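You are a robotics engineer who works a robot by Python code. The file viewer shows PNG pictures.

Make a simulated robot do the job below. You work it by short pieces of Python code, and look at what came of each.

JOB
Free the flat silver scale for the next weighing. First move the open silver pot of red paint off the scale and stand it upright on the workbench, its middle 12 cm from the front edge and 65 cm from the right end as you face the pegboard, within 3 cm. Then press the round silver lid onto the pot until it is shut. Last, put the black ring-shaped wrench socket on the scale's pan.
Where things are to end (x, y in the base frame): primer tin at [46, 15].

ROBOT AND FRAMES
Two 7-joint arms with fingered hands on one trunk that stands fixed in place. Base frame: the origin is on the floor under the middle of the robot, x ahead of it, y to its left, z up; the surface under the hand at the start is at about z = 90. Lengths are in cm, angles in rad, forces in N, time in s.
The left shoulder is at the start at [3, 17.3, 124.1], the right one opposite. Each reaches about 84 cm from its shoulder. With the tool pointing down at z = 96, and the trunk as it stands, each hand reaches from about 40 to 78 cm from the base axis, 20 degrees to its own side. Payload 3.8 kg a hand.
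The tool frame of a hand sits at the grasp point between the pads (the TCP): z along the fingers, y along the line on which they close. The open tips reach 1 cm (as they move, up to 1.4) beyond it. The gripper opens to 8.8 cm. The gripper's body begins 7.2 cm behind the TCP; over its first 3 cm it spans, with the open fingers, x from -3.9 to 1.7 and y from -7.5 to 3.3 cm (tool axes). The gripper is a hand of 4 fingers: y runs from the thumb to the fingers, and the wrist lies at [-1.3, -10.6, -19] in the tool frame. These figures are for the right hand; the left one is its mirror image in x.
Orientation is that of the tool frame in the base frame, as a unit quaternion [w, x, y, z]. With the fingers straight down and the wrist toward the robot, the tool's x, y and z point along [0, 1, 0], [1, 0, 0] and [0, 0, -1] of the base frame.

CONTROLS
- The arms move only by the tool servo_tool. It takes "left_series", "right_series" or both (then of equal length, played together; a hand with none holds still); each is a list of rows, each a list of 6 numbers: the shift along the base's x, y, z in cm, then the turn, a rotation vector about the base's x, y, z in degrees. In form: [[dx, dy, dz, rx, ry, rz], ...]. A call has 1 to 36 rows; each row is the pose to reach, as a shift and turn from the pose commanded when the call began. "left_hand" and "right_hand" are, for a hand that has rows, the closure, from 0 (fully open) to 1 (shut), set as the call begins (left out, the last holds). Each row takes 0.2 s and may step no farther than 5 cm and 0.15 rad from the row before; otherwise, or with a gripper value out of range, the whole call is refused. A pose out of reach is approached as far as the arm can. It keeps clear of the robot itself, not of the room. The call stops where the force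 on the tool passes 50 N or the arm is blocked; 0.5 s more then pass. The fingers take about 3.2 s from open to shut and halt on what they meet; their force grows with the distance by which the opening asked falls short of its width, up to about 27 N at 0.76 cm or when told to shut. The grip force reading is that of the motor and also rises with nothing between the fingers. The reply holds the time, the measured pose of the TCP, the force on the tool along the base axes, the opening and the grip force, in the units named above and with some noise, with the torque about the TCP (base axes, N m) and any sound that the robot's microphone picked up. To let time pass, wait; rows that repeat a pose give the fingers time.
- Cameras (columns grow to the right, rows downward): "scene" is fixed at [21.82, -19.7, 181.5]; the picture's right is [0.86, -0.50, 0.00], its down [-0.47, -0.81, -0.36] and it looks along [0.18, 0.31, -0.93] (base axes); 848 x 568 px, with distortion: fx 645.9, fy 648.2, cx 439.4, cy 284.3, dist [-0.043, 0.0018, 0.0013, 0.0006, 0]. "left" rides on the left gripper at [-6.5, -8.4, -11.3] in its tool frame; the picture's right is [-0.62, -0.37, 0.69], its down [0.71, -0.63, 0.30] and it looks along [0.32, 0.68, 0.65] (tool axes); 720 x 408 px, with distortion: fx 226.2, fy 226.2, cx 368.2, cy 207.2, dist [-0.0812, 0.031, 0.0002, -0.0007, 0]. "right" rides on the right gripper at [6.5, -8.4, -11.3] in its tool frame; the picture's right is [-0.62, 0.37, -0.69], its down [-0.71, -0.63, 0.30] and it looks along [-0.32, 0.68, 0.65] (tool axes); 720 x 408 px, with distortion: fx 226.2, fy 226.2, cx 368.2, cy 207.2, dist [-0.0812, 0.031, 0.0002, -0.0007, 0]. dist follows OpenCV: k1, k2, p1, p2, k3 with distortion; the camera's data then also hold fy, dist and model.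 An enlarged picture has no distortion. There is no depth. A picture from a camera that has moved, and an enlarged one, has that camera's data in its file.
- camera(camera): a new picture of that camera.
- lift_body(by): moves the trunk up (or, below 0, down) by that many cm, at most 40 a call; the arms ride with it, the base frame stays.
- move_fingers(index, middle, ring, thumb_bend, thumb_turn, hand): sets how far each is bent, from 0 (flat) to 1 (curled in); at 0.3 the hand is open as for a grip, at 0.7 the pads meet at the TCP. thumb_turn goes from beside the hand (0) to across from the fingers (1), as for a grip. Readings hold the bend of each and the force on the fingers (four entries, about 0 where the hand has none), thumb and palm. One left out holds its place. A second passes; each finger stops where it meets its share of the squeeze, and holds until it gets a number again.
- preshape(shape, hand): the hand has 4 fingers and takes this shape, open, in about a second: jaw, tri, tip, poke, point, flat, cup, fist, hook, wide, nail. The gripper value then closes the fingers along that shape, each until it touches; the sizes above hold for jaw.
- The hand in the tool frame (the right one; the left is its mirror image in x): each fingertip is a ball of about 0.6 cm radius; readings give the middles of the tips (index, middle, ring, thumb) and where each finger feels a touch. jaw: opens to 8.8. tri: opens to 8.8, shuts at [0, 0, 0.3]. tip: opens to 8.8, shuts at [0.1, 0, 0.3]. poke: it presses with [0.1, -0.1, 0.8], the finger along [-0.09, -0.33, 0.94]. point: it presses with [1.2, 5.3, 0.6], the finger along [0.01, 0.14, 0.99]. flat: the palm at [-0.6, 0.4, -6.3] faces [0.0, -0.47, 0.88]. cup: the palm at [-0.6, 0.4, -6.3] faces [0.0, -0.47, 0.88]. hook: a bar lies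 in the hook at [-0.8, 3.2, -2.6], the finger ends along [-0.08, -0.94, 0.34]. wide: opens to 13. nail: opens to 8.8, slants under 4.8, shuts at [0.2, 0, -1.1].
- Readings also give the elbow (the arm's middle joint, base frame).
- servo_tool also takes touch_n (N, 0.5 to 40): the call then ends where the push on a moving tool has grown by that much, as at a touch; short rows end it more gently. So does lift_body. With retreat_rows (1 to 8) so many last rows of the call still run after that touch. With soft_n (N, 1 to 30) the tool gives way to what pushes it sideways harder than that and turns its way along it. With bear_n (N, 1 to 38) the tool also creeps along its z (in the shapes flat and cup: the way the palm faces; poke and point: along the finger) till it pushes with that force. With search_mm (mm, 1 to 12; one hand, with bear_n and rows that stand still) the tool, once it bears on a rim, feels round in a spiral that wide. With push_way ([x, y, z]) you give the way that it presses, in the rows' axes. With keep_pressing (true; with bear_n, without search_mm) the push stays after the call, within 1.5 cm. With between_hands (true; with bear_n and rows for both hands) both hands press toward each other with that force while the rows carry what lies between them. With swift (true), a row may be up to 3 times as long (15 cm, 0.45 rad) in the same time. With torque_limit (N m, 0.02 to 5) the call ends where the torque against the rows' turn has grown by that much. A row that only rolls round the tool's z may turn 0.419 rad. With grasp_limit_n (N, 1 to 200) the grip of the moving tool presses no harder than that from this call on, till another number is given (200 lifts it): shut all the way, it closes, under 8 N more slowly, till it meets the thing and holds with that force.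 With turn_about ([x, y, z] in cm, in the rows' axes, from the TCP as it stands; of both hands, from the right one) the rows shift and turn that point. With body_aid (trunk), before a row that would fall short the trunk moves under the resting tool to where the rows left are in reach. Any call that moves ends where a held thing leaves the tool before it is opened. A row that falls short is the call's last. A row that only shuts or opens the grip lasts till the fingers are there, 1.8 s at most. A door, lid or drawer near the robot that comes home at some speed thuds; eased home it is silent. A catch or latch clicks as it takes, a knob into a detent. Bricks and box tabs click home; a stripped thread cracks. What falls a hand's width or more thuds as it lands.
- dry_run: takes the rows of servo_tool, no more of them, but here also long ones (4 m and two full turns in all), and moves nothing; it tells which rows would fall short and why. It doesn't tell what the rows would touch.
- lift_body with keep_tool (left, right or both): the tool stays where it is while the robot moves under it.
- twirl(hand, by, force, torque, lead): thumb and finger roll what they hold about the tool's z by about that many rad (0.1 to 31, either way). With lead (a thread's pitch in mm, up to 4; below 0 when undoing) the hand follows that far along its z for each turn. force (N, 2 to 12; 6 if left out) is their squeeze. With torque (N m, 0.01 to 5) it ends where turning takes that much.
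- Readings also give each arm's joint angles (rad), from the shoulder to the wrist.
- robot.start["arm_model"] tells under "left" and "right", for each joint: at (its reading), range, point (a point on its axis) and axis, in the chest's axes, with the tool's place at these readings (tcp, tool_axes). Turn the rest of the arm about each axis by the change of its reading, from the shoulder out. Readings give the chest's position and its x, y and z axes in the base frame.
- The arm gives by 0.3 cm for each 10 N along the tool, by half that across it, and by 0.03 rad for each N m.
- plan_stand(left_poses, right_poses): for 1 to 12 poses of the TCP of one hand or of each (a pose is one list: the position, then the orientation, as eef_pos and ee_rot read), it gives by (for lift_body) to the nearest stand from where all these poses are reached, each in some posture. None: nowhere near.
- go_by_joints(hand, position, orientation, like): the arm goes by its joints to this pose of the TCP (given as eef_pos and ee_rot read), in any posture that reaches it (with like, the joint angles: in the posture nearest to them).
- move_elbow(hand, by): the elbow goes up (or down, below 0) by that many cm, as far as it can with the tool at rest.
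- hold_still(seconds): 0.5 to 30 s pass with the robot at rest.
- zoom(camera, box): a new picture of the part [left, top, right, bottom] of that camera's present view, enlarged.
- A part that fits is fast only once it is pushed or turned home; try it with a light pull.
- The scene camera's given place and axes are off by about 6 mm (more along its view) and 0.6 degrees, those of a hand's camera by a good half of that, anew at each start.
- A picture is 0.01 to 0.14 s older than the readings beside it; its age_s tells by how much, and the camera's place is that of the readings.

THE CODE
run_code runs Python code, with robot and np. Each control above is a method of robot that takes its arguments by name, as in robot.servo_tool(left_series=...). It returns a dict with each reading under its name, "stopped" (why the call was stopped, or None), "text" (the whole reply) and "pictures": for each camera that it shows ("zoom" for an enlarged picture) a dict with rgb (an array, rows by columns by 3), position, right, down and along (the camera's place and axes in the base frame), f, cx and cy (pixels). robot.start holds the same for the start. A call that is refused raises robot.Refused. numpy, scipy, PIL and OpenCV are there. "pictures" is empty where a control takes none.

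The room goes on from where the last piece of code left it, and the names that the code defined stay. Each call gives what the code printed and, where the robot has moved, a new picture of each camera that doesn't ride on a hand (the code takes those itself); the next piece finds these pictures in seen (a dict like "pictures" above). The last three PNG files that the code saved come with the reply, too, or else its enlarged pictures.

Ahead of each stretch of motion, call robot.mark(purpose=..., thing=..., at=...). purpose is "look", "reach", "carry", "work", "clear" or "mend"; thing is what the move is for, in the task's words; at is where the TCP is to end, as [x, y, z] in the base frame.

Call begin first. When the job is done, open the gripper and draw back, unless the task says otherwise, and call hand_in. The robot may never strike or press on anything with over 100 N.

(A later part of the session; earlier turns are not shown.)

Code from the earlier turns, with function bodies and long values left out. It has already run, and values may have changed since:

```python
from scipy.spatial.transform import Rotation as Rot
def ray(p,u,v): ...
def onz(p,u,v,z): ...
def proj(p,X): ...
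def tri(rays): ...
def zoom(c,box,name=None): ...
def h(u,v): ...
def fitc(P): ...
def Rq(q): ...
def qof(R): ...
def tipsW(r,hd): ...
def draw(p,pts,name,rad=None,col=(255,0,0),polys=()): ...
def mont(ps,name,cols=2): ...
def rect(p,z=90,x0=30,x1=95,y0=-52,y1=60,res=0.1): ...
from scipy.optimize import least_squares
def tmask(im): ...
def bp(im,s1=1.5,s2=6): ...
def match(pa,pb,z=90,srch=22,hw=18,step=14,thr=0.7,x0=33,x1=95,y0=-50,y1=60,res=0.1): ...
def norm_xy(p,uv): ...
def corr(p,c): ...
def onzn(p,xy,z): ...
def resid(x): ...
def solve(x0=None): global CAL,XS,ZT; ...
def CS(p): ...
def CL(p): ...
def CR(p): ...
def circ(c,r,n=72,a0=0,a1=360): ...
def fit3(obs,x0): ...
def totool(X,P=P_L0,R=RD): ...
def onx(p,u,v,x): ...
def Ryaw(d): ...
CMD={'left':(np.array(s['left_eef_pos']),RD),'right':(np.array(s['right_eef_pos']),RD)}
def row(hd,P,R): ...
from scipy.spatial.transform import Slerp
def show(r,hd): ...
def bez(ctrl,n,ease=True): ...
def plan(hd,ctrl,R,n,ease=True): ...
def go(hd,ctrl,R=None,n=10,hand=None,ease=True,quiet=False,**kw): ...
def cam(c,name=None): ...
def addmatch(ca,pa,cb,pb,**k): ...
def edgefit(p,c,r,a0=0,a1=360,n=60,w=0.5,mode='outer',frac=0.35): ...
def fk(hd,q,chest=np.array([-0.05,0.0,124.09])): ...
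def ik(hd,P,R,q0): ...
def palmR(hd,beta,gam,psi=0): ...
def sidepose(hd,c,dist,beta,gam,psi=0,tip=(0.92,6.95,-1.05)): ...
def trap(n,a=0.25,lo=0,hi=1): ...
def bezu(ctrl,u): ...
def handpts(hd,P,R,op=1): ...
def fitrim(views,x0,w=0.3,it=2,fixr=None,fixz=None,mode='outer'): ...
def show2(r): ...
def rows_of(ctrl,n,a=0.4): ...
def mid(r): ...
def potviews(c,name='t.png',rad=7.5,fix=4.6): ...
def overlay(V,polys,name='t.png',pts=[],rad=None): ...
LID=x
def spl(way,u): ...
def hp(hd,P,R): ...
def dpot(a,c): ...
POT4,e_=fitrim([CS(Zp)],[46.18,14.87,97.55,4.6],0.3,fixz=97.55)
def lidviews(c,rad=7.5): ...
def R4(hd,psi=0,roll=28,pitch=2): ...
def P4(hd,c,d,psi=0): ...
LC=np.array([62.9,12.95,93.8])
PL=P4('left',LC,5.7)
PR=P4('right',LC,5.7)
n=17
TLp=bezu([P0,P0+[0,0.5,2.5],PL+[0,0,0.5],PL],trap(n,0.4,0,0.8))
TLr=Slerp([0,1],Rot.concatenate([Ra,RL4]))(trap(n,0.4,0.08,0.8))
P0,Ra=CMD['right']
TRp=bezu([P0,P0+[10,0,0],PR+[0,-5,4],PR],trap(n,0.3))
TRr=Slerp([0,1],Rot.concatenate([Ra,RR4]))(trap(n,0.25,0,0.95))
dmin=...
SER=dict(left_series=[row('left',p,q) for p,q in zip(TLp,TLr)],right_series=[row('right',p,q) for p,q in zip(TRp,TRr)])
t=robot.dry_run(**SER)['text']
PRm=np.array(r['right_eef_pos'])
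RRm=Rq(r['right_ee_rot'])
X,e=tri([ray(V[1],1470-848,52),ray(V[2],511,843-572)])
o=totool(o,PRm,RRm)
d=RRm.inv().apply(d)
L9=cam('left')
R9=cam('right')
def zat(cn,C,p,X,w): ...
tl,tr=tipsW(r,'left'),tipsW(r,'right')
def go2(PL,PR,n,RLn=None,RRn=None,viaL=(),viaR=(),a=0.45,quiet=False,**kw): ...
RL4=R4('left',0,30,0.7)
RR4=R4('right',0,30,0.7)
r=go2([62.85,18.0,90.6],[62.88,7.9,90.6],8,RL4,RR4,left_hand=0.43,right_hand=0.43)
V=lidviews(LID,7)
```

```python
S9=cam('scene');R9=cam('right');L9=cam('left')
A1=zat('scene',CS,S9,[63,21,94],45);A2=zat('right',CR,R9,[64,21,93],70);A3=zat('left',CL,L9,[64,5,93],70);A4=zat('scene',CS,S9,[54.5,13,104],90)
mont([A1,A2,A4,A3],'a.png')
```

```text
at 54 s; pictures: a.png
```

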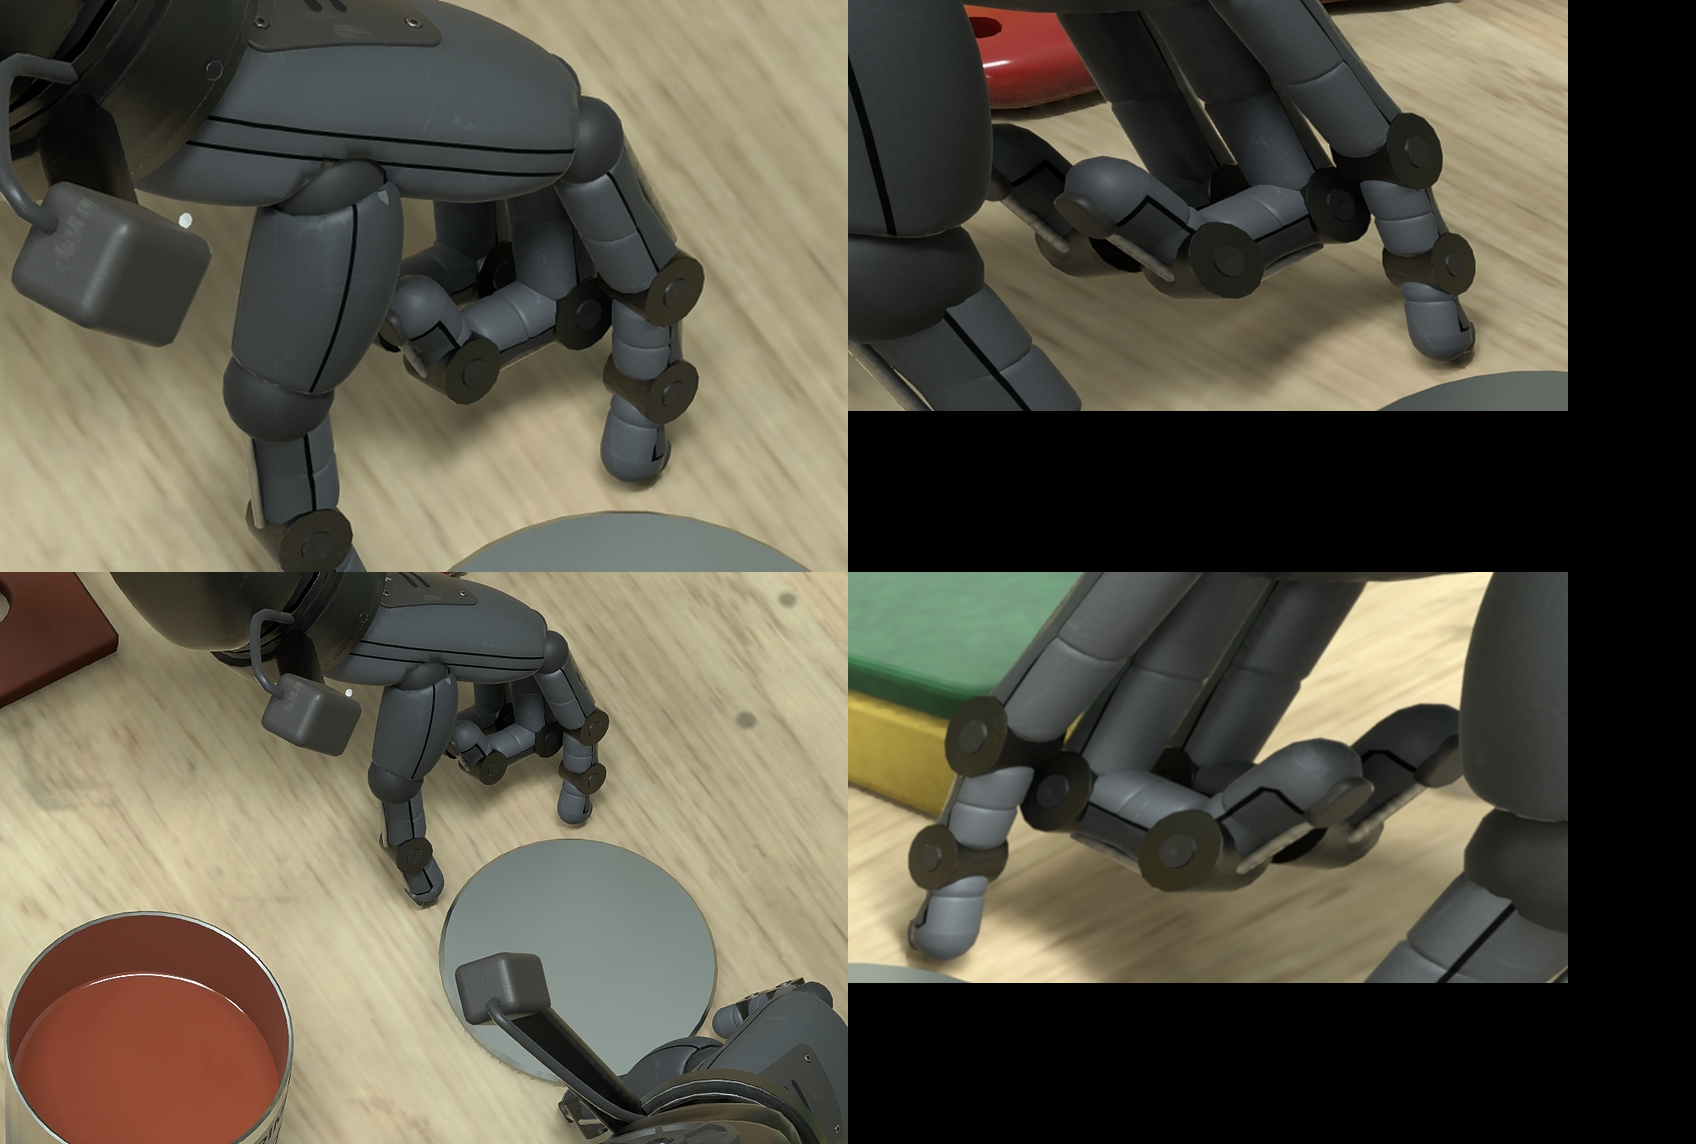

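```python
PLm=np.array(r['left_eef_pos']);RLm=Rq(r['left_ee_rot'])
for nme,a,b in [('mid DIP',(474,371),(1229-848,260)),('mid PIP',(590,315),(1343-848,204)),('idx PIP',(676,292),(1417-848,152)),('idx DIP',(673,392),(1456-848,264))]:
    X,e=tri([ray(A1,*a),ray(A2,*b)]);print(nme,X,totool(X,PLm,RLm),e)
for ro in(30,36,40):
    R=R4('left',0,ro,-0.6);print(ro,'cam',R.apply([-6.5,-8.4,-11.3]),'ringDIP',R.apply([2.2,0.3,-3.2]),'tips',R.apply([[-.05,4.5,.35],[0,-4.55,.24]]))
```

```text
mid DIP [63.19 19.69 93.14] [ 0.35  0.18 -2.72] [0.06474441716682944, 0.06474441716683632]
mid PIP [65.65 19.69 93.03] [ 0.39  2.64 -2.63] [0.058817246848612795, 0.05881724684859476]
idx PIP [66.69 18.86 94.07] [-0.86  3.67 -3.13] [0.05200342092406253, 0.052003420924064035]
idx DIP [66.59 18.09 92.01] [-0.51  3.58 -0.96] [0.027897175478427325, 0.02789717547841129]
30 cam [-8.54  0.02 12.95] ringDIP [0.28 3.51 1.67] tips [[ 4.5  -0.22 -0.23]
 [-4.55 -0.12 -0.26]]
36 cam [-8.54  1.38 12.87] ringDIP [0.29 3.66 1.3 ] tips [[ 4.5  -0.25 -0.21]
 [-4.55 -0.14 -0.24]]
40 cam [-8.53  2.28 12.75] ringDIP [0.29 3.74 1.04] tips [[ 4.5  -0.26 -0.19]
 [-4.55 -0.15 -0.23]]
at 54 s; pictures: none, as the robot has not moved
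```

```python
RL4=R4('left',0,38,-0.5);RR4=R4('right',0,38,-0.5)
robot.mark(purpose='reach',thing='round silver lid',at=[62.8,15.3,90.8])
r=go2([62.75,16.35,90.62],[62.85,9.55,90.62],7,RL4,RR4,viaL=[[62.8,17.8,90.85]],viaR=[[62.87,8.1,90.85]],left_hand=0.1,right_hand=0.1)
if not r['stopped'] and max(r['left_finger forces']+r['right_finger forces'])<5:
    r=go2([62.75,15.3,90.62],[62.85,10.6,90.62],4)
print(r['left_fingertips'],r['right_fingertips'],r['left_grasp_force'],r['right_grasp_force'])
V=lidviews(LID,7);overlay(V,[])
```

```text
t 56.8 stopped None
left
  eef_pos=[62.96, 16.5, 90.83]
  ee_rot=[0.232, 0.67, 0.668, -0.228]
  ft_force=[0.0, 1.4, 3.2]
  mean force=None
  width=7.96
  bend=[0.34, 0.93, 0.95, 0.33, 0.97]
  finger forces=[0.3, 0.0, 0.0, 0.1, 2.4, 0.1]
  tips [[67.37, 16.24, 90.46], [62.67, 19.55, 93.44], [62.39, 21.01, 93.17], [58.29, 16.27, 90.74]]
  touch [[0.38, 4.41, 0.82], None, None, [0.43, -5.22, 0.71]]
right
  eef_pos=[62.78, 9.58, 90.8]
  ee_rot=[-0.228, 0.669, 0.668, 0.231]
  ft_force=[-0.2, -0.2, 2.1]
  mean force=None
  width=7.88
  bend=[0.33, 0.93, 0.95, 0.34, 0.97]
  finger forces=[0.4, 0.1, 0.1, 0.0, 1.8, 0.1]
  tips [[67.46, 9.8, 90.59], [62.47, 6.53, 93.47], [62.13, 5.01, 93.2], [57.92, 9.81, 90.68]]
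  touch [[-0.37, 4.64, 0.71], None, None, [-0.37, -5.36, 0.73]]

t 58.1 stopped None
left
  eef_pos=[62.86, 15.58, 90.88]
  ee_rot=[0.231, 0.669, 0.669, -0.227]
  ft_force=[0.6, 3.0, 4.0]
  mean force=None
  width=7.84
  bend=[0.33, 0.93, 0.95, 0.34, 0.98]
  finger forces=[1.1, 0.0, 0.0, 0.0, 4.3, 0.1]
  tips [[67.54, 15.42, 90.62], [62.56, 18.63, 93.5], [62.28, 20.08, 93.23], [58.16, 15.53, 90.66]]
  touch [[-0.11, 4.26, 0.6], None, None, [0.36, -4.72, 0.61]]
right
  eef_pos=[62.81, 10.57, 90.85]
  ee_rot=[-0.227, 0.67, 0.668, 0.23]
  ft_force=[-0.6, -4.1, 2.9]
  mean force=None
  width=8.04
  bend=[0.32, 0.93, 0.95, 0.32, 0.99]
  finger forces=[1.6, 0.0, 0.0, 0.1, 3.4, 0.0]
  tips [[67.49, 10.79, 90.64], [62.5, 7.53, 93.53], [62.15, 6.01, 93.26], [58.08, 10.66, 90.64]]
  touch [[-0.04, 4.38, 0.57], None, None, [-0.15, -4.65, 0.42]]

[[0.04, 4.68, 0.33], [0.8, -0.28, -3.94], [2.11, -0.56, -4.62], [0.09, -4.7, 0.18]] [[0.05, 4.68, 0.32], [-0.77, -0.29, -3.98], [-2.13, -0.63, -4.7], [-0.06, -4.73, 0.2]] 0.0 0.1
at 58 s; pictures: scene, t.png
```

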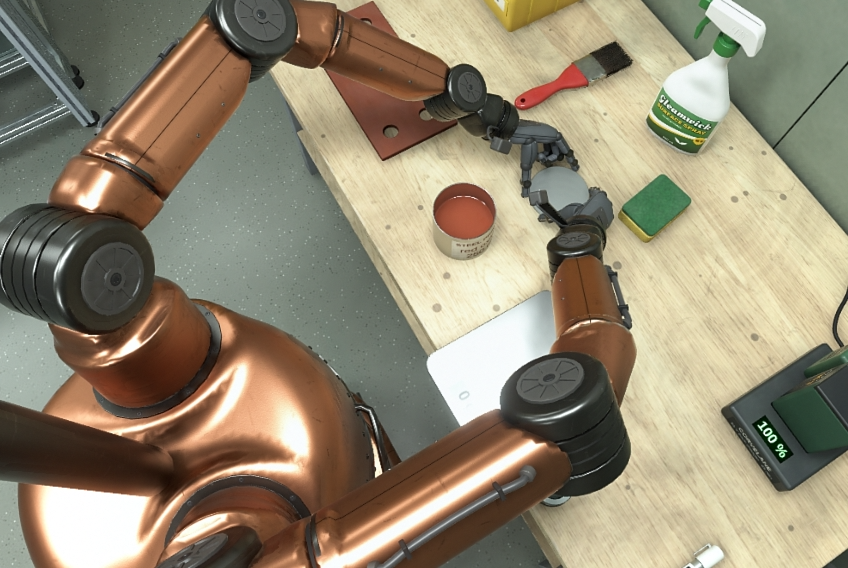

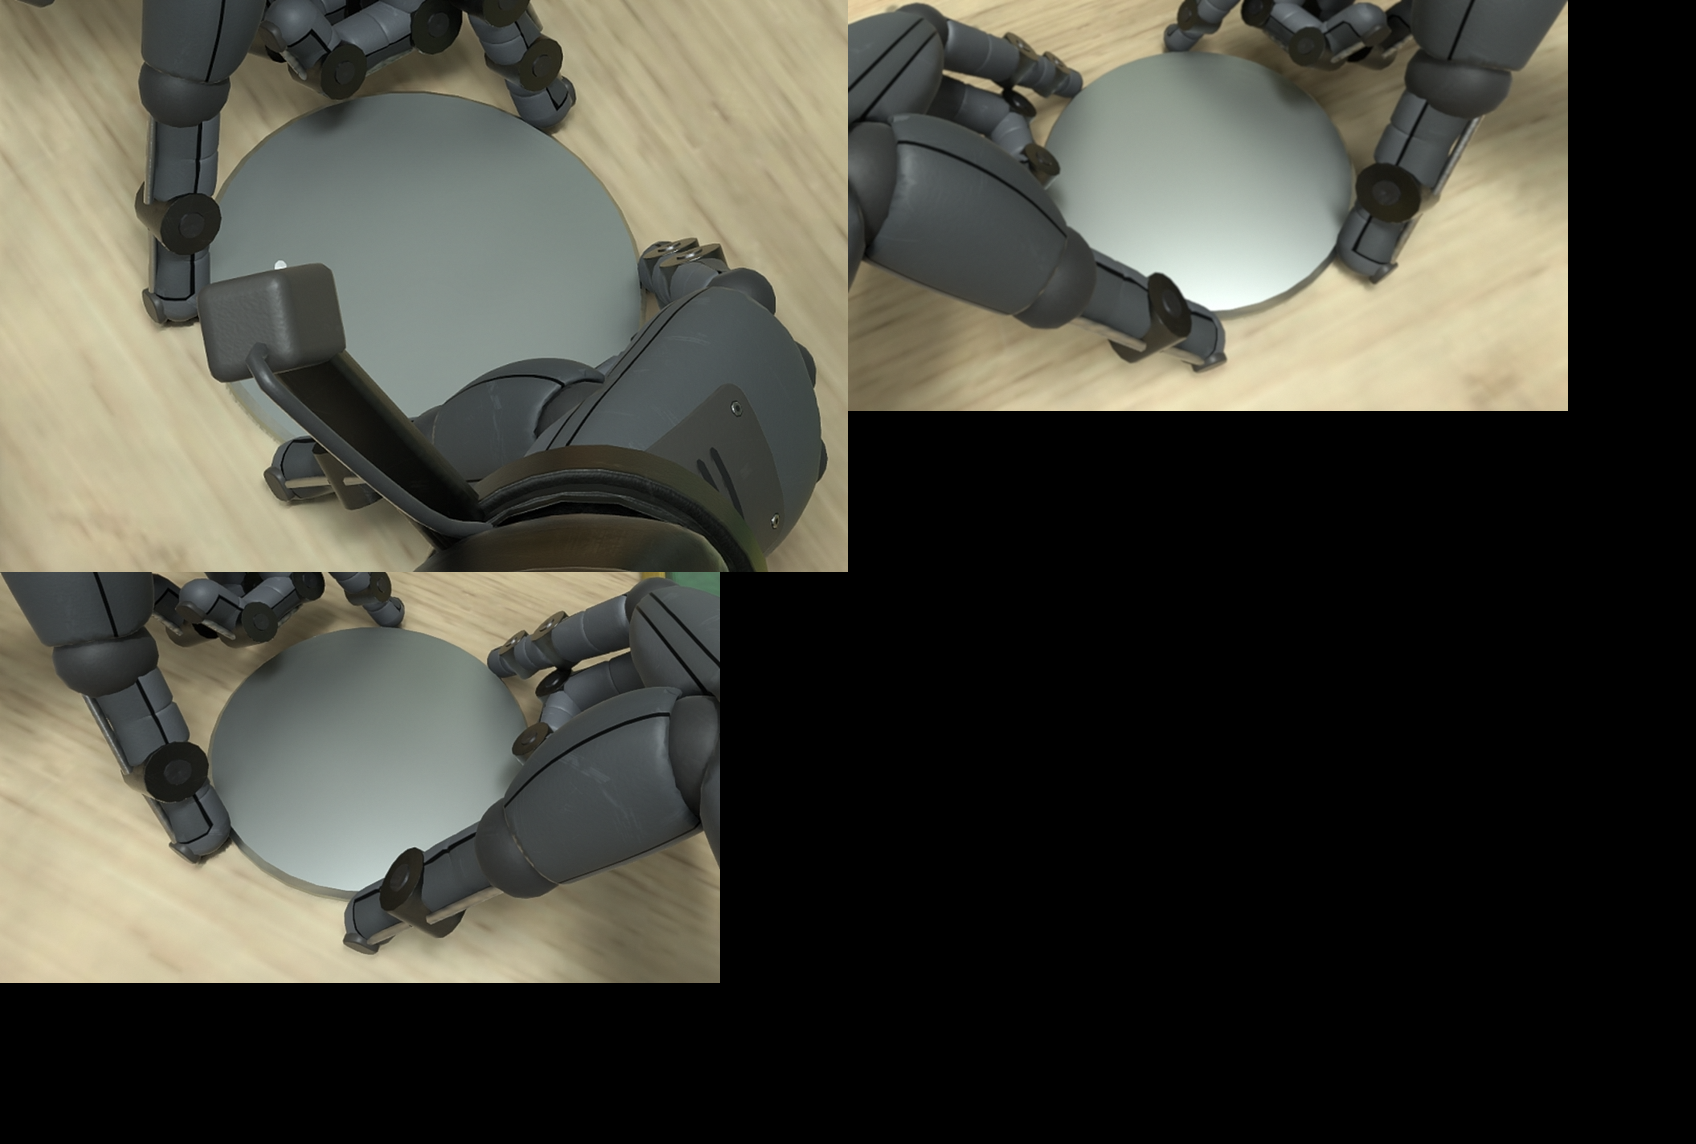

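```python
RL4=R4('left',0,38,0.7);RR4=R4('right',0,38,0.4)
r=go2([62.75,15.05,90.52],[62.85,10.85,90.52],3,RL4,RR4)
robot.mark(purpose='carry',thing='round silver lid',at=[46.15,17.1,98.2])
r=go2([62.75,15.05,91.9],[62.85,10.85,91.9],5)
print(r['left_fingertips'],r['right_fingertips'],r['left_grasp_force'],r['right_grasp_force'])
V=lidviews([62.83,13.05,91.2],7);overlay(V,[circ([62.83,13.05,90.47],4.8)])
```

```text
t 59.3 stopped None
left
  eef_pos=[62.87, 15.56, 90.84]
  ee_rot=[0.224, 0.669, 0.67, -0.233]
  ft_force=[-1.5, 5.8, 5.2]
  mean force=None
  width=7.55
  bend=[0.32, 0.93, 0.95, 0.37, 0.98]
  finger forces=[4.4, 0.1, 0.1, 0.1, 5.7, 0.0]
  tips [[67.58, 15.49, 90.57], [62.63, 18.6, 93.47], [62.35, 20.06, 93.21], [58.17, 15.53, 90.7]]
  touch [[0.08, 4.62, 0.46], None, None, [0.19, -4.66, 0.48]]
right
  eef_pos=[62.92, 10.67, 90.9]
  ee_rot=[-0.232, 0.672, 0.664, 0.229]
  ft_force=[-0.3, -6.1, 3.5]
  mean force=None
  width=8.09
  bend=[0.33, 0.97, 0.98, 0.32, 0.99]
  finger forces=[5.5, 0.0, 0.0, 0.0, 5.9, 0.0]
  tips [[67.38, 10.73, 90.58], [62.69, 7.35, 94.02], [62.27, 5.88, 93.64], [58.22, 10.61, 90.75]]
  touch [[-0.06, 4.23, 0.41], None, None, [-0.19, -4.54, 0.47]]

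t 60.9 stopped stopped in row 5 (right hand): the held thing left the tool; the commanded pose is now the measured one
left
  eef_pos=[62.8, 14.97, 92.04]
  ee_rot=[0.224, 0.669, 0.669, -0.234]
  ft_force=[-0.5, -0.1, 0.4]
  mean force=None
  width=7.97
  bend=[0.34, 0.93, 0.95, 0.33, 0.98]
  finger forces=[0.0, 0.1, 0.1, 0.0, 0.0, 0.0]
  tips [[67.23, 14.72, 91.69], [62.57, 18.02, 94.67], [62.29, 19.47, 94.41], [58.2, 14.81, 91.79]]
right
  eef_pos=[62.73, 11.09, 92.04]
  ee_rot=[-0.234, 0.671, 0.665, 0.228]
  ft_force=[-0.3, -0.8, -0.3]
  mean force=None
  width=7.86
  bend=[0.35, 0.93, 0.95, 0.35, 0.98]
  finger forces=[0.1, 0.0, 0.1, 0.0, 0.0, 0.0]
  tips [[66.93, 11.27, 91.68], [62.25, 8.02, 94.72], [62.18, 6.55, 94.51], [58.12, 11.28, 92.03]]
stopped in row 5 (right hand): the held thing left the tool; the commanded pose is now the measured one
[[0.0, 4.44, 0.37], [0.8, -0.28, -3.94], [2.11, -0.56, -4.62], [0.05, -4.6, 0.36]] [[-0.04, 4.2, 0.37], [-0.76, -0.49, -4.0], [-2.05, -0.55, -4.75], [0.09, -4.61, 0.15]] 0.0 0.0
at 61 s; pictures: scene, t.png
```

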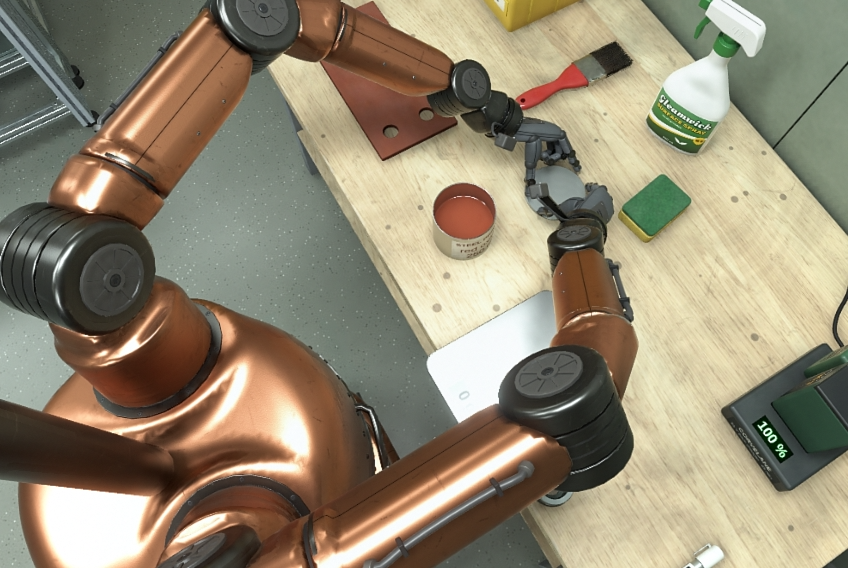

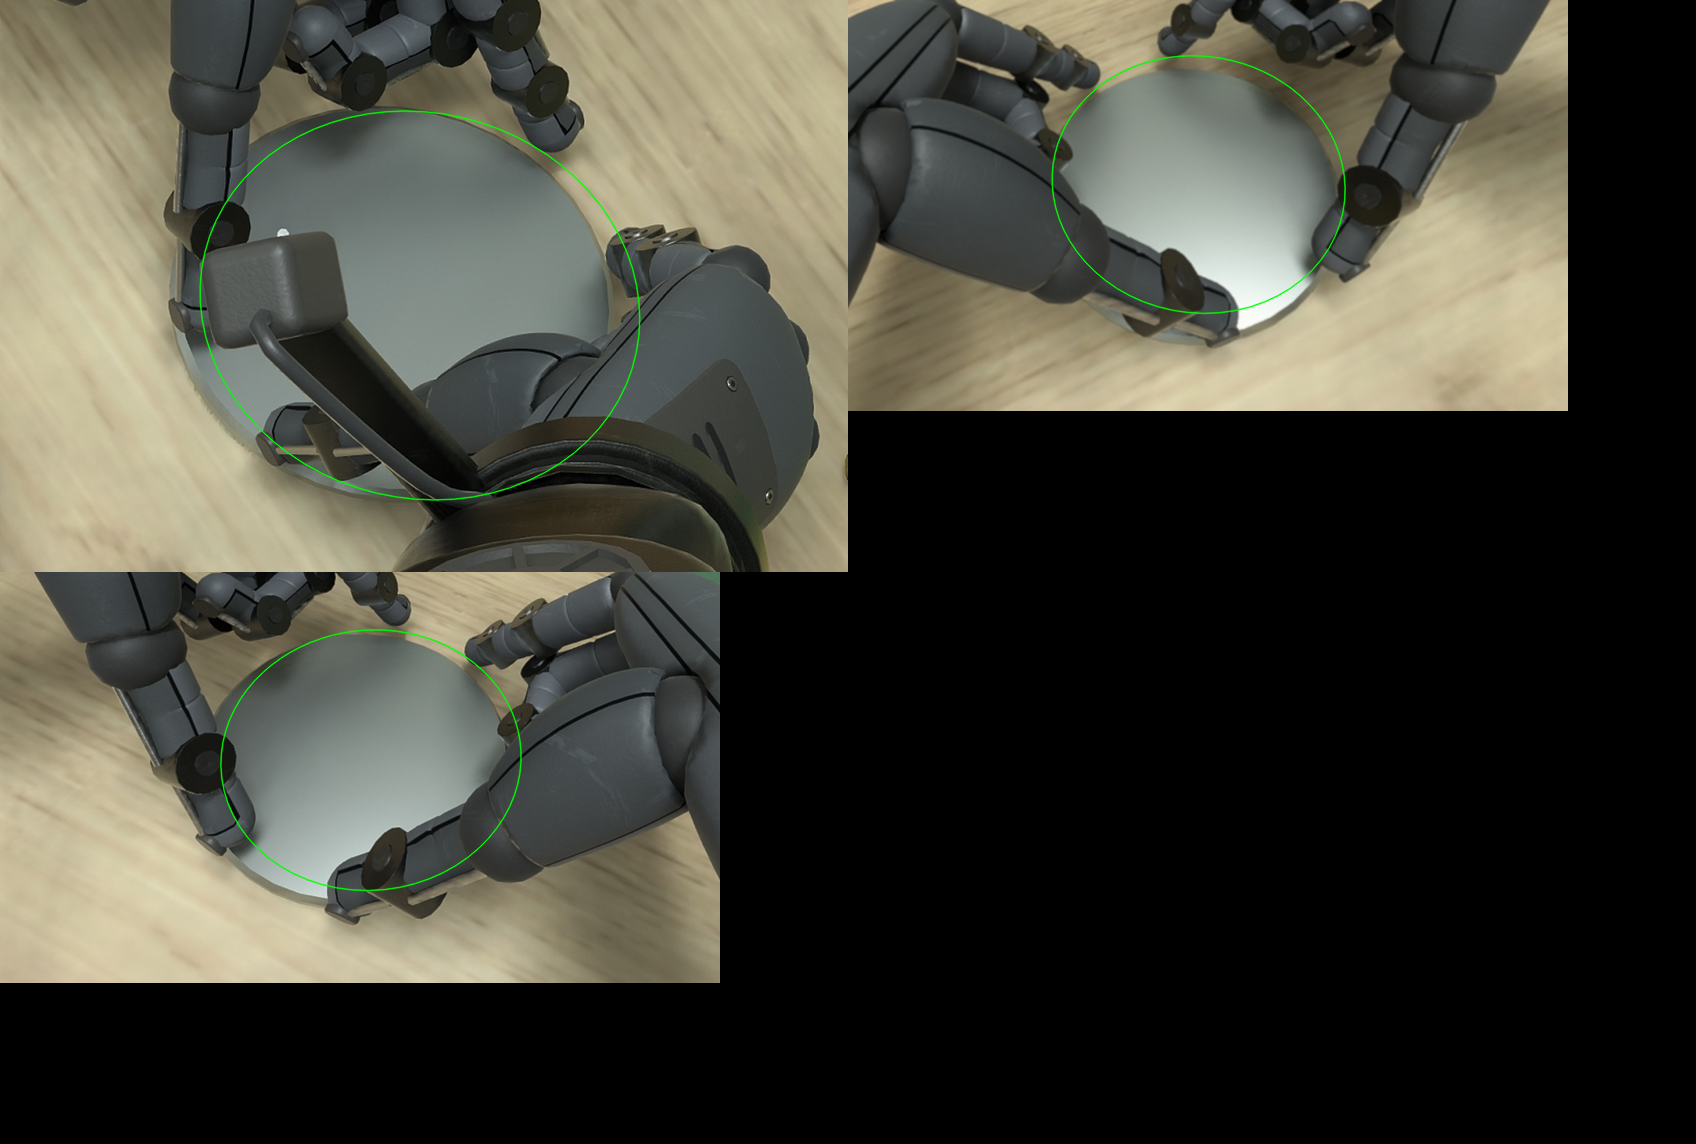

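```python
for v in V:
    ee=edgefit(v,[62.1,13.3,90.45],4.8,0,360,90,0.35,'max');A=onzn(v,norm_xy(v,ee),90.45)
    so_=least_squares(lambda y:np.linalg.norm(A[:,:2]-y[:2],axis=1)-4.8,[62.1,13.3],loss='cauchy',f_scale=0.05);print(so_.x)
LC=np.array([62.15,13.3])
TIPI=np.array([-0.47,4.88,0.22])
def poseN(hd,c,ztip,d,gam=12,beta=90,psi=0,xi=0.97):
    sg=1 if hd=='left' else -1;R=palmR(hd,beta,gam,psi)
    t=np.r_[c[:2],ztip]+Rot.from_euler('z',psi,degrees=True).apply([xi,sg*d,0])
    return t-R.apply(TIPI*[sg,1,1]),R
for psi in(0,3):
    ser={}
    for hd in('left','right'):
        q=r[hd+'_joint angles'];ser[hd+'_series']=[]
        for c,z,d in ((LC,93,6.2),(LC,90.4,5.8),(LC,90.4,4.8),(LC,99.5,4.8),(POT4,99.5,4.8),(POT4,98,4.8)):
            P,R=poseN(hd,c,z,d,psi=psi);q,e=ik(hd,P,R,q);print(psi,hd,P,q,round(e,2));ser[hd+'_series'].append(row(hd,P,R))
    print(robot.dry_run(**ser)['text'])
n=17;TR={}
for hd,sg in(('left',1),('right',-1)):
    P0,Ra=CMD[hd];P,R=poseN(hd,LC,93,6.2);print(np.degrees((R*Ra.inv()).magnitude()))
    TR[hd]=(bezu([P0,P0+[0,sg*3,2.5],P+[0,sg*.5,-0.5],P],trap(n,0.2)),Slerp([0,1],Rot.concatenate([Ra,R]))(trap(n,0.25,0.03,1)))
def hp2(hd,P,R):
    sg=1 if hd=='left' else -1
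    return P+R.apply([[0,4.9,.2],[0,-5,.1],[-6.5*sg,-8.4,-11.3],[-6.9*sg,-9.2,-12.1],[2.2*sg,2.5,-3],[1.3*sg,-10.6,-19]])
for i in range(n):
    a=hp2('left',TR['left'][0][i],TR['left'][1][i]);b=hp2('right',TR['right'][0][i],TR['right'][1][i])
    print(i,np.linalg.norm(a-b,axis=1),round(a[:,2].min(),1))
```

```text
[62.37 13.44]
[62.31 13.57]
[62.38 13.4 ]
0 left [62.65 18.37 97.75] [0.39 1.4  0.28 0.54 0.   1.31 1.25] 0.03
0 left [62.65 17.97 95.15] [0.38 1.49 0.28 0.42 0.   1.33 1.23] 0.0
0 left [62.65 16.97 95.15] [0.37 1.47 0.28 0.49 0.   1.29 1.24] 0.0
0 left [ 62.65  16.97 104.25] [0.36 1.22 0.29 0.72 0.02 1.29 1.32] 0.0
0 left [ 46.65  18.5  104.25] [0.62 0.75 0.34 1.72 0.07 0.81 1.16] 0.01
0 left [ 46.65  18.5  102.75] [0.63 0.78 0.33 1.72 0.06 0.79 1.15] 0.0
0 right [62.65  8.23 97.75] [-0.1   1.44 -0.    0.74  0.37  0.95  1.46] 0.02
0 right [62.65  8.63 95.15] [-0.09  1.53 -0.    0.66  0.36  0.96  1.45] 0.0
0 right [62.65  9.63 95.15] [-0.11  1.55 -0.    0.63  0.36  0.96  1.47] 0.0
0 right [ 62.65   9.63 104.25] [-0.16  1.32 -0.01  0.81  0.36  0.99  1.54] 0.0
0 right [ 46.65  11.17 104.25] [-0.13  0.93  0.15  1.77  0.42  0.41  1.41] 0.01
0 right [ 46.65  11.17 102.75] [-0.11  0.97  0.16  1.77  0.42  0.39  1.38] 0.0
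every row is in reach
left fingertips at the last pose, as now bent (base frame): [[46.6, 19.4, 98.4], [45.9, 22.3, 104.1], [44.6, 22.9, 104.6], [46.6, 17.0, 107.1]]
right fingertips at the last pose, as now bent (base frame): [[46.6, 10.3, 98.6], [45.9, 7.3, 104.3], [44.5, 6.7, 104.7], [46.7, 12.5, 107.2]]
3 left [62.38 18.39 97.75] [0.4  1.32 0.24 0.7  0.07 1.19 1.26] 0.02
3 left [62.41 17.99 95.15] [0.4  1.39 0.23 0.64 0.06 1.19 1.24] 0.0
3 left [62.46 16.99 95.15] [0.39 1.38 0.23 0.67 0.06 1.16 1.25] 0.0
3 left [ 62.46  16.99 104.25] [0.36 1.17 0.24 0.84 0.08 1.2  1.33] 0.0
3 left [ 46.46  18.52 104.25] [0.61 0.72 0.3  1.77 0.13 0.76 1.14] 0.01
3 left [ 46.46  18.52 102.75] [0.61 0.75 0.29 1.76 0.13 0.74 1.13] 0.0
3 right [62.91  8.27 97.75] [-0.09  1.51  0.03  0.59  0.3   1.06  1.46] 0.02
3 right [62.89  8.67 95.15] [-0.08  1.61  0.03  0.47  0.3   1.09  1.46] 0.0
3 right [62.84  9.66 95.15] [-0.1   1.64  0.03  0.43  0.3   1.1   1.48] 0.0
3 right [ 62.84   9.66 104.25] [-0.15  1.38  0.03  0.69  0.3   1.08  1.53] 0.0
3 right [ 46.84  11.2  104.25] [-0.12  0.95  0.17  1.73  0.36  0.47  1.42] 0.01
3 right [ 46.84  11.2  102.75] [-0.1   0.98  0.17  1.72  0.36  0.44  1.4 ] 0.0
every row is in reach
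left fingertips at the last pose, as now bent (base frame): [[46.4, 19.4, 98.4], [45.5, 22.2, 104.1], [44.1, 22.8, 104.6], [46.5, 17.1, 107.1]]
right fingertips at the last pose, as now bent (base frame): [[46.9, 10.3, 98.6], [46.3, 7.3, 104.3], [45.0, 6.7, 104.7], [46.8, 12.6, 107.2]]
94.92588098856159
95.16301418418195
0 [ 3.95  4.01  7.83  8.18 11.34 29.59] 91.9
1 [ 4.92  4.51  8.53  8.87 12.23 30.21] 92.1
2 [ 6.3   5.04  9.49  9.81 13.45 31.  ] 92.2
3 [ 7.75  5.45 10.58 10.89 14.68 31.78] 92.3
4 [ 9.09  5.73 11.76 12.06 15.78 32.55] 92.3
5 [10.25  5.95 13.02 13.33 16.7  33.32] 92.4
6 [11.23  6.14 14.35 14.69 17.44 34.09] 92.4
7 [12.03  6.29 15.75 16.14 18.01 34.88] 92.5
8 [12.65  6.42 17.22 17.67 18.41 35.68] 92.5
9 [13.09  6.54 18.74 19.26 18.65 36.48] 92.6
10 [13.36  6.65 20.29 20.9  18.73 37.29] 92.6
11 [13.45  6.77 21.87 22.57 18.66 38.11] 92.7
12 [13.37  6.89 23.45 24.25 18.44 38.92] 92.8
13 [13.15  7.01 24.95 25.87 18.1  39.68] 92.8
14 [12.83  7.11 26.18 27.19 17.71 40.3 ] 92.9
15 [12.56  7.17 26.96 28.04 17.4  40.69] 93.0
16 [12.45  7.18 27.23 28.32 17.28 40.82] 93.0
at 61 s; pictures: scene
```

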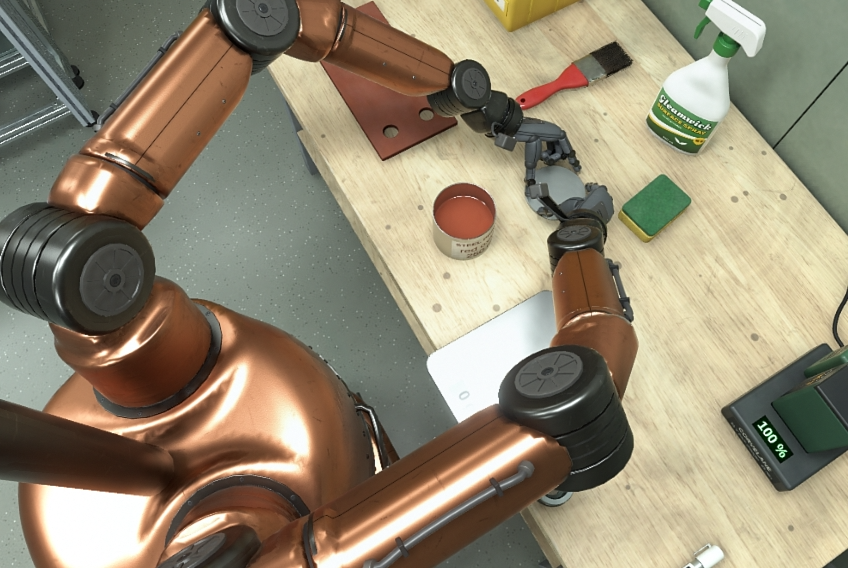

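```python
LC=np.array([62.3,13.45]);PSI=1.5
n=16;TR={};SER={}
for hd,sg in(('left',1),('right',-1)):
    P0,Ra=CMD[hd];P,R=poseN(hd,LC,92.8,6.2,psi=PSI)
    pp,rr=bezu([P0,P0+[0,sg*2.5,2.5],P+[0,sg*.3,-0.5],P],trap(n,0.2)),Slerp([0,1],Rot.concatenate([Ra,R]))(trap(n,0.25,0.03,1))
    SER[hd+'_series']=[row(hd,p,q) for p,q in zip(pp,rr)];TR[hd]=(P,R)
robot.mark(purpose='mend',thing='round silver lid',at=[float(a) for a in poseN('left',LC,90.55,5.2,psi=PSI)[0]])
r=robot.servo_tool(**SER,left_hand=0.0,right_hand=0.0)
if not r['stopped']:
    CMD.update(TR)
    robot.move_fingers(index=0.3,ring=0.3,hand='left');r=robot.move_fingers(index=0.3,ring=0.3,hand='right')
show2(r);print(r['left_fingertips'],r['right_fingertips'],r['left_joint angles'],r['right_joint angles'])
V=lidviews([*LC,91.2],8);overlay(V,[circ([*LC,90.45],4.8)])
```

```text
t 67.0 stopped None
left
  eef_pos=[62.64, 18.56, 97.47]
  ee_rot=[0.007, -0.008, 0.798, -0.603]
  ft_force=[0.6, 0.6, 0.5]
  mean force=[-0.14, -0.14, -0.1]
  width=8.29
  bend=[0.31, 0.93, 0.49, 0.33, 0.97]
  finger forces=[0.0, 0.0, 0.1, 0.0, 0.0, 0.0]
  tips [[63.13, 19.59, 92.74], [61.76, 22.26, 98.81], [60.39, 19.8, 94.54], [62.66, 17.16, 102.23]]
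right
  eef_pos=[62.92, 8.38, 97.58]
  ee_rot=[-0.599, 0.8, 0.008, -0.007]
  ft_force=[-0.1, -0.7, -0.4]
  mean force=[0.14, -0.25, -0.13]
  width=8.45
  bend=[0.3, 0.93, 0.75, 0.3, 0.97]
  finger forces=[0.0, 0.1, 0.0, 0.1, 0.0, 0.0]
  tips [[63.45, 7.2, 92.82], [62.24, 4.66, 99.18], [60.81, 6.39, 97.34], [62.93, 9.87, 102.3]]

[[-0.5, 4.83, 0.31], [0.8, -0.28, -3.94], [2.23, 3.17, -0.44], [0.0, -4.96, 0.05]] [[0.51, 4.9, 0.2], [-0.76, -0.49, -4.0], [-2.15, 0.78, -1.8], [0.03, -4.95, 0.1]] [0.312, 1.365, -0.038, 0.595, 0.34, 1.281, 1.154] [-0.22, 1.503, -0.37, 0.668, 0.766, 1.073, 1.339]
at 67 s; pictures: scene, t.png
```

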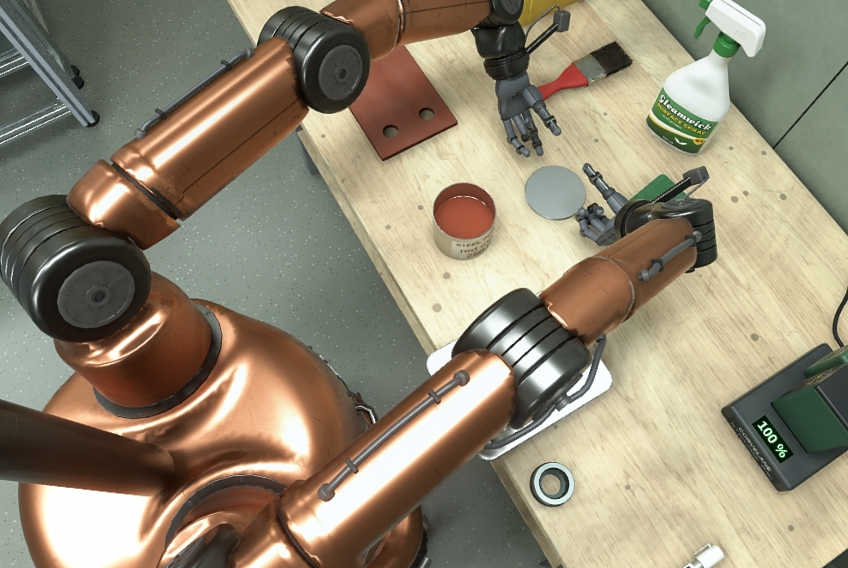

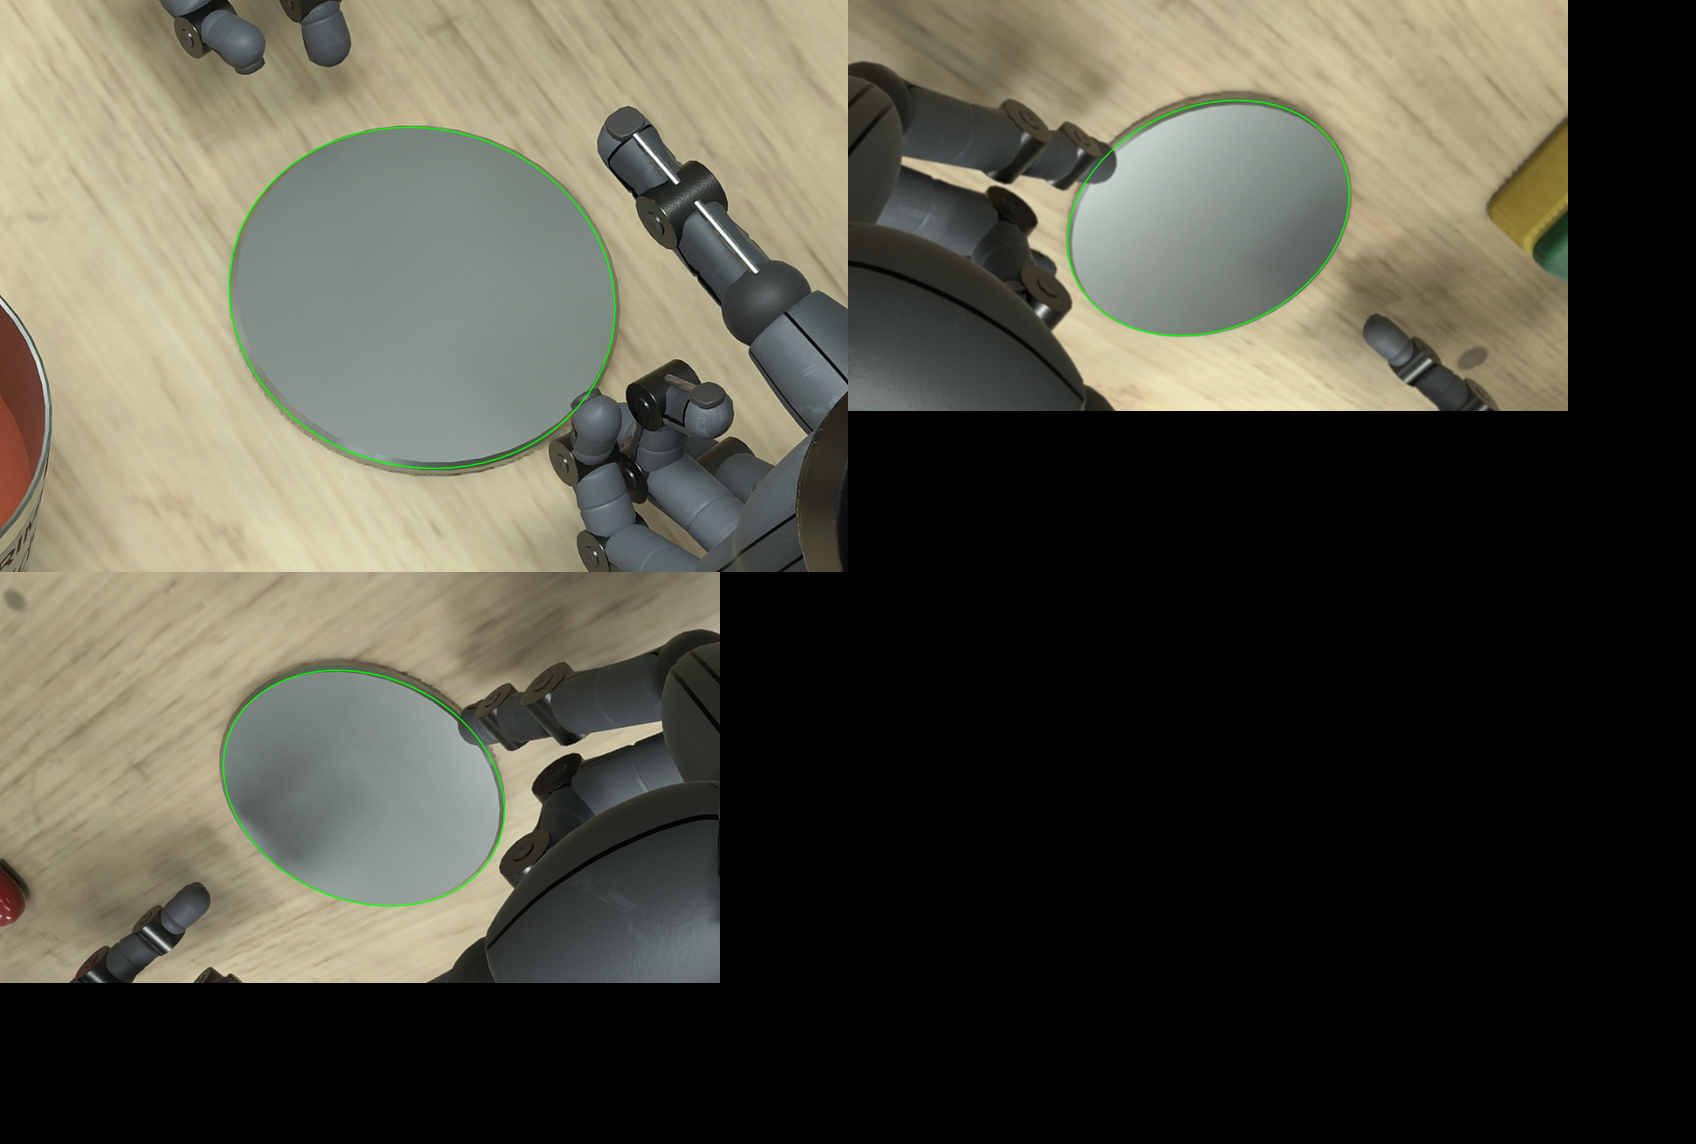

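```python
LC=np.array([62.33,13.42])
def goN(c,z,d,n,**kw):
    (PL,RL_),(PR,RR_)=poseN('left',c,z,d,psi=PSI),poseN('right',c,z,d,psi=PSI)
    return go2(PL+OFF['left'],PR+OFF['right'],n,**kw)
OFF={'left':np.zeros(3),'right':np.zeros(3)}
robot.mark(purpose='reach',thing='round silver lid',at=[float(a) for a in poseN('left',LC,90.55,5.2,psi=PSI)[0]])
r=goN(LC,91.0,5.8,10);print(r['left_fingertips'],r['right_fingertips'])
S9=cam('scene');R9=cam('right');L9=cam('left');tl,tr=tipsW(r,'left'),tipsW(r,'right')
A1=zat('scene',CS,S9,(tl[0]+tl[2])/2+[0,1,1],30);A2=zat('right',CR,R9,(tl[0]+tl[2])/2+[0,1,1],35);A3=zat('left',CL,L9,(tr[0]+tr[2])/2+[0,-1,1],35);A4=zat('scene',CS,S9,(tr[0]+tr[2])/2+[0,-1,1],30)
mont([A1,A2,A4,A3],'a.png')
```

```text
t 70.2 stopped None
left
  eef_pos=[62.88, 18.22, 95.65]
  ee_rot=[0.007, -0.008, 0.797, -0.603]
  ft_force=[0.4, 0.1, -0.1]
  mean force=None
  width=8.3
  bend=[0.31, 0.93, 0.3, 0.34, 0.97]
  finger forces=[0.1, 0.0, 0.1, 0.0, 0.0, 0.0]
  tips [[63.37, 19.25, 90.92], [62.0, 21.92, 96.99], [60.49, 19.54, 90.73], [62.9, 16.82, 100.41]]
right
  eef_pos=[62.98, 8.67, 95.93]
  ee_rot=[-0.599, 0.8, 0.008, -0.006]
  ft_force=[-0.4, -0.2, -0.5]
  mean force=None
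  width=8.44
  bend=[0.3, 0.93, 0.3, 0.33, 0.97]
  finger forces=[0.0, 0.0, 0.1, 0.0, 0.0, 0.1]
  tips [[63.51, 7.49, 91.17], [62.29, 4.96, 97.53], [60.74, 7.22, 91.13], [62.98, 10.16, 100.65]]

[[-0.5, 4.83, 0.31], [0.8, -0.28, -3.94], [2.37, 5.1, 0.02], [0.0, -4.96, 0.05]] [[0.51, 4.9, 0.2], [-0.76, -0.49, -4.0], [-2.27, 5.0, 0.0], [0.03, -4.95, 0.1]]
at 70 s; pictures: scene, a.png
```

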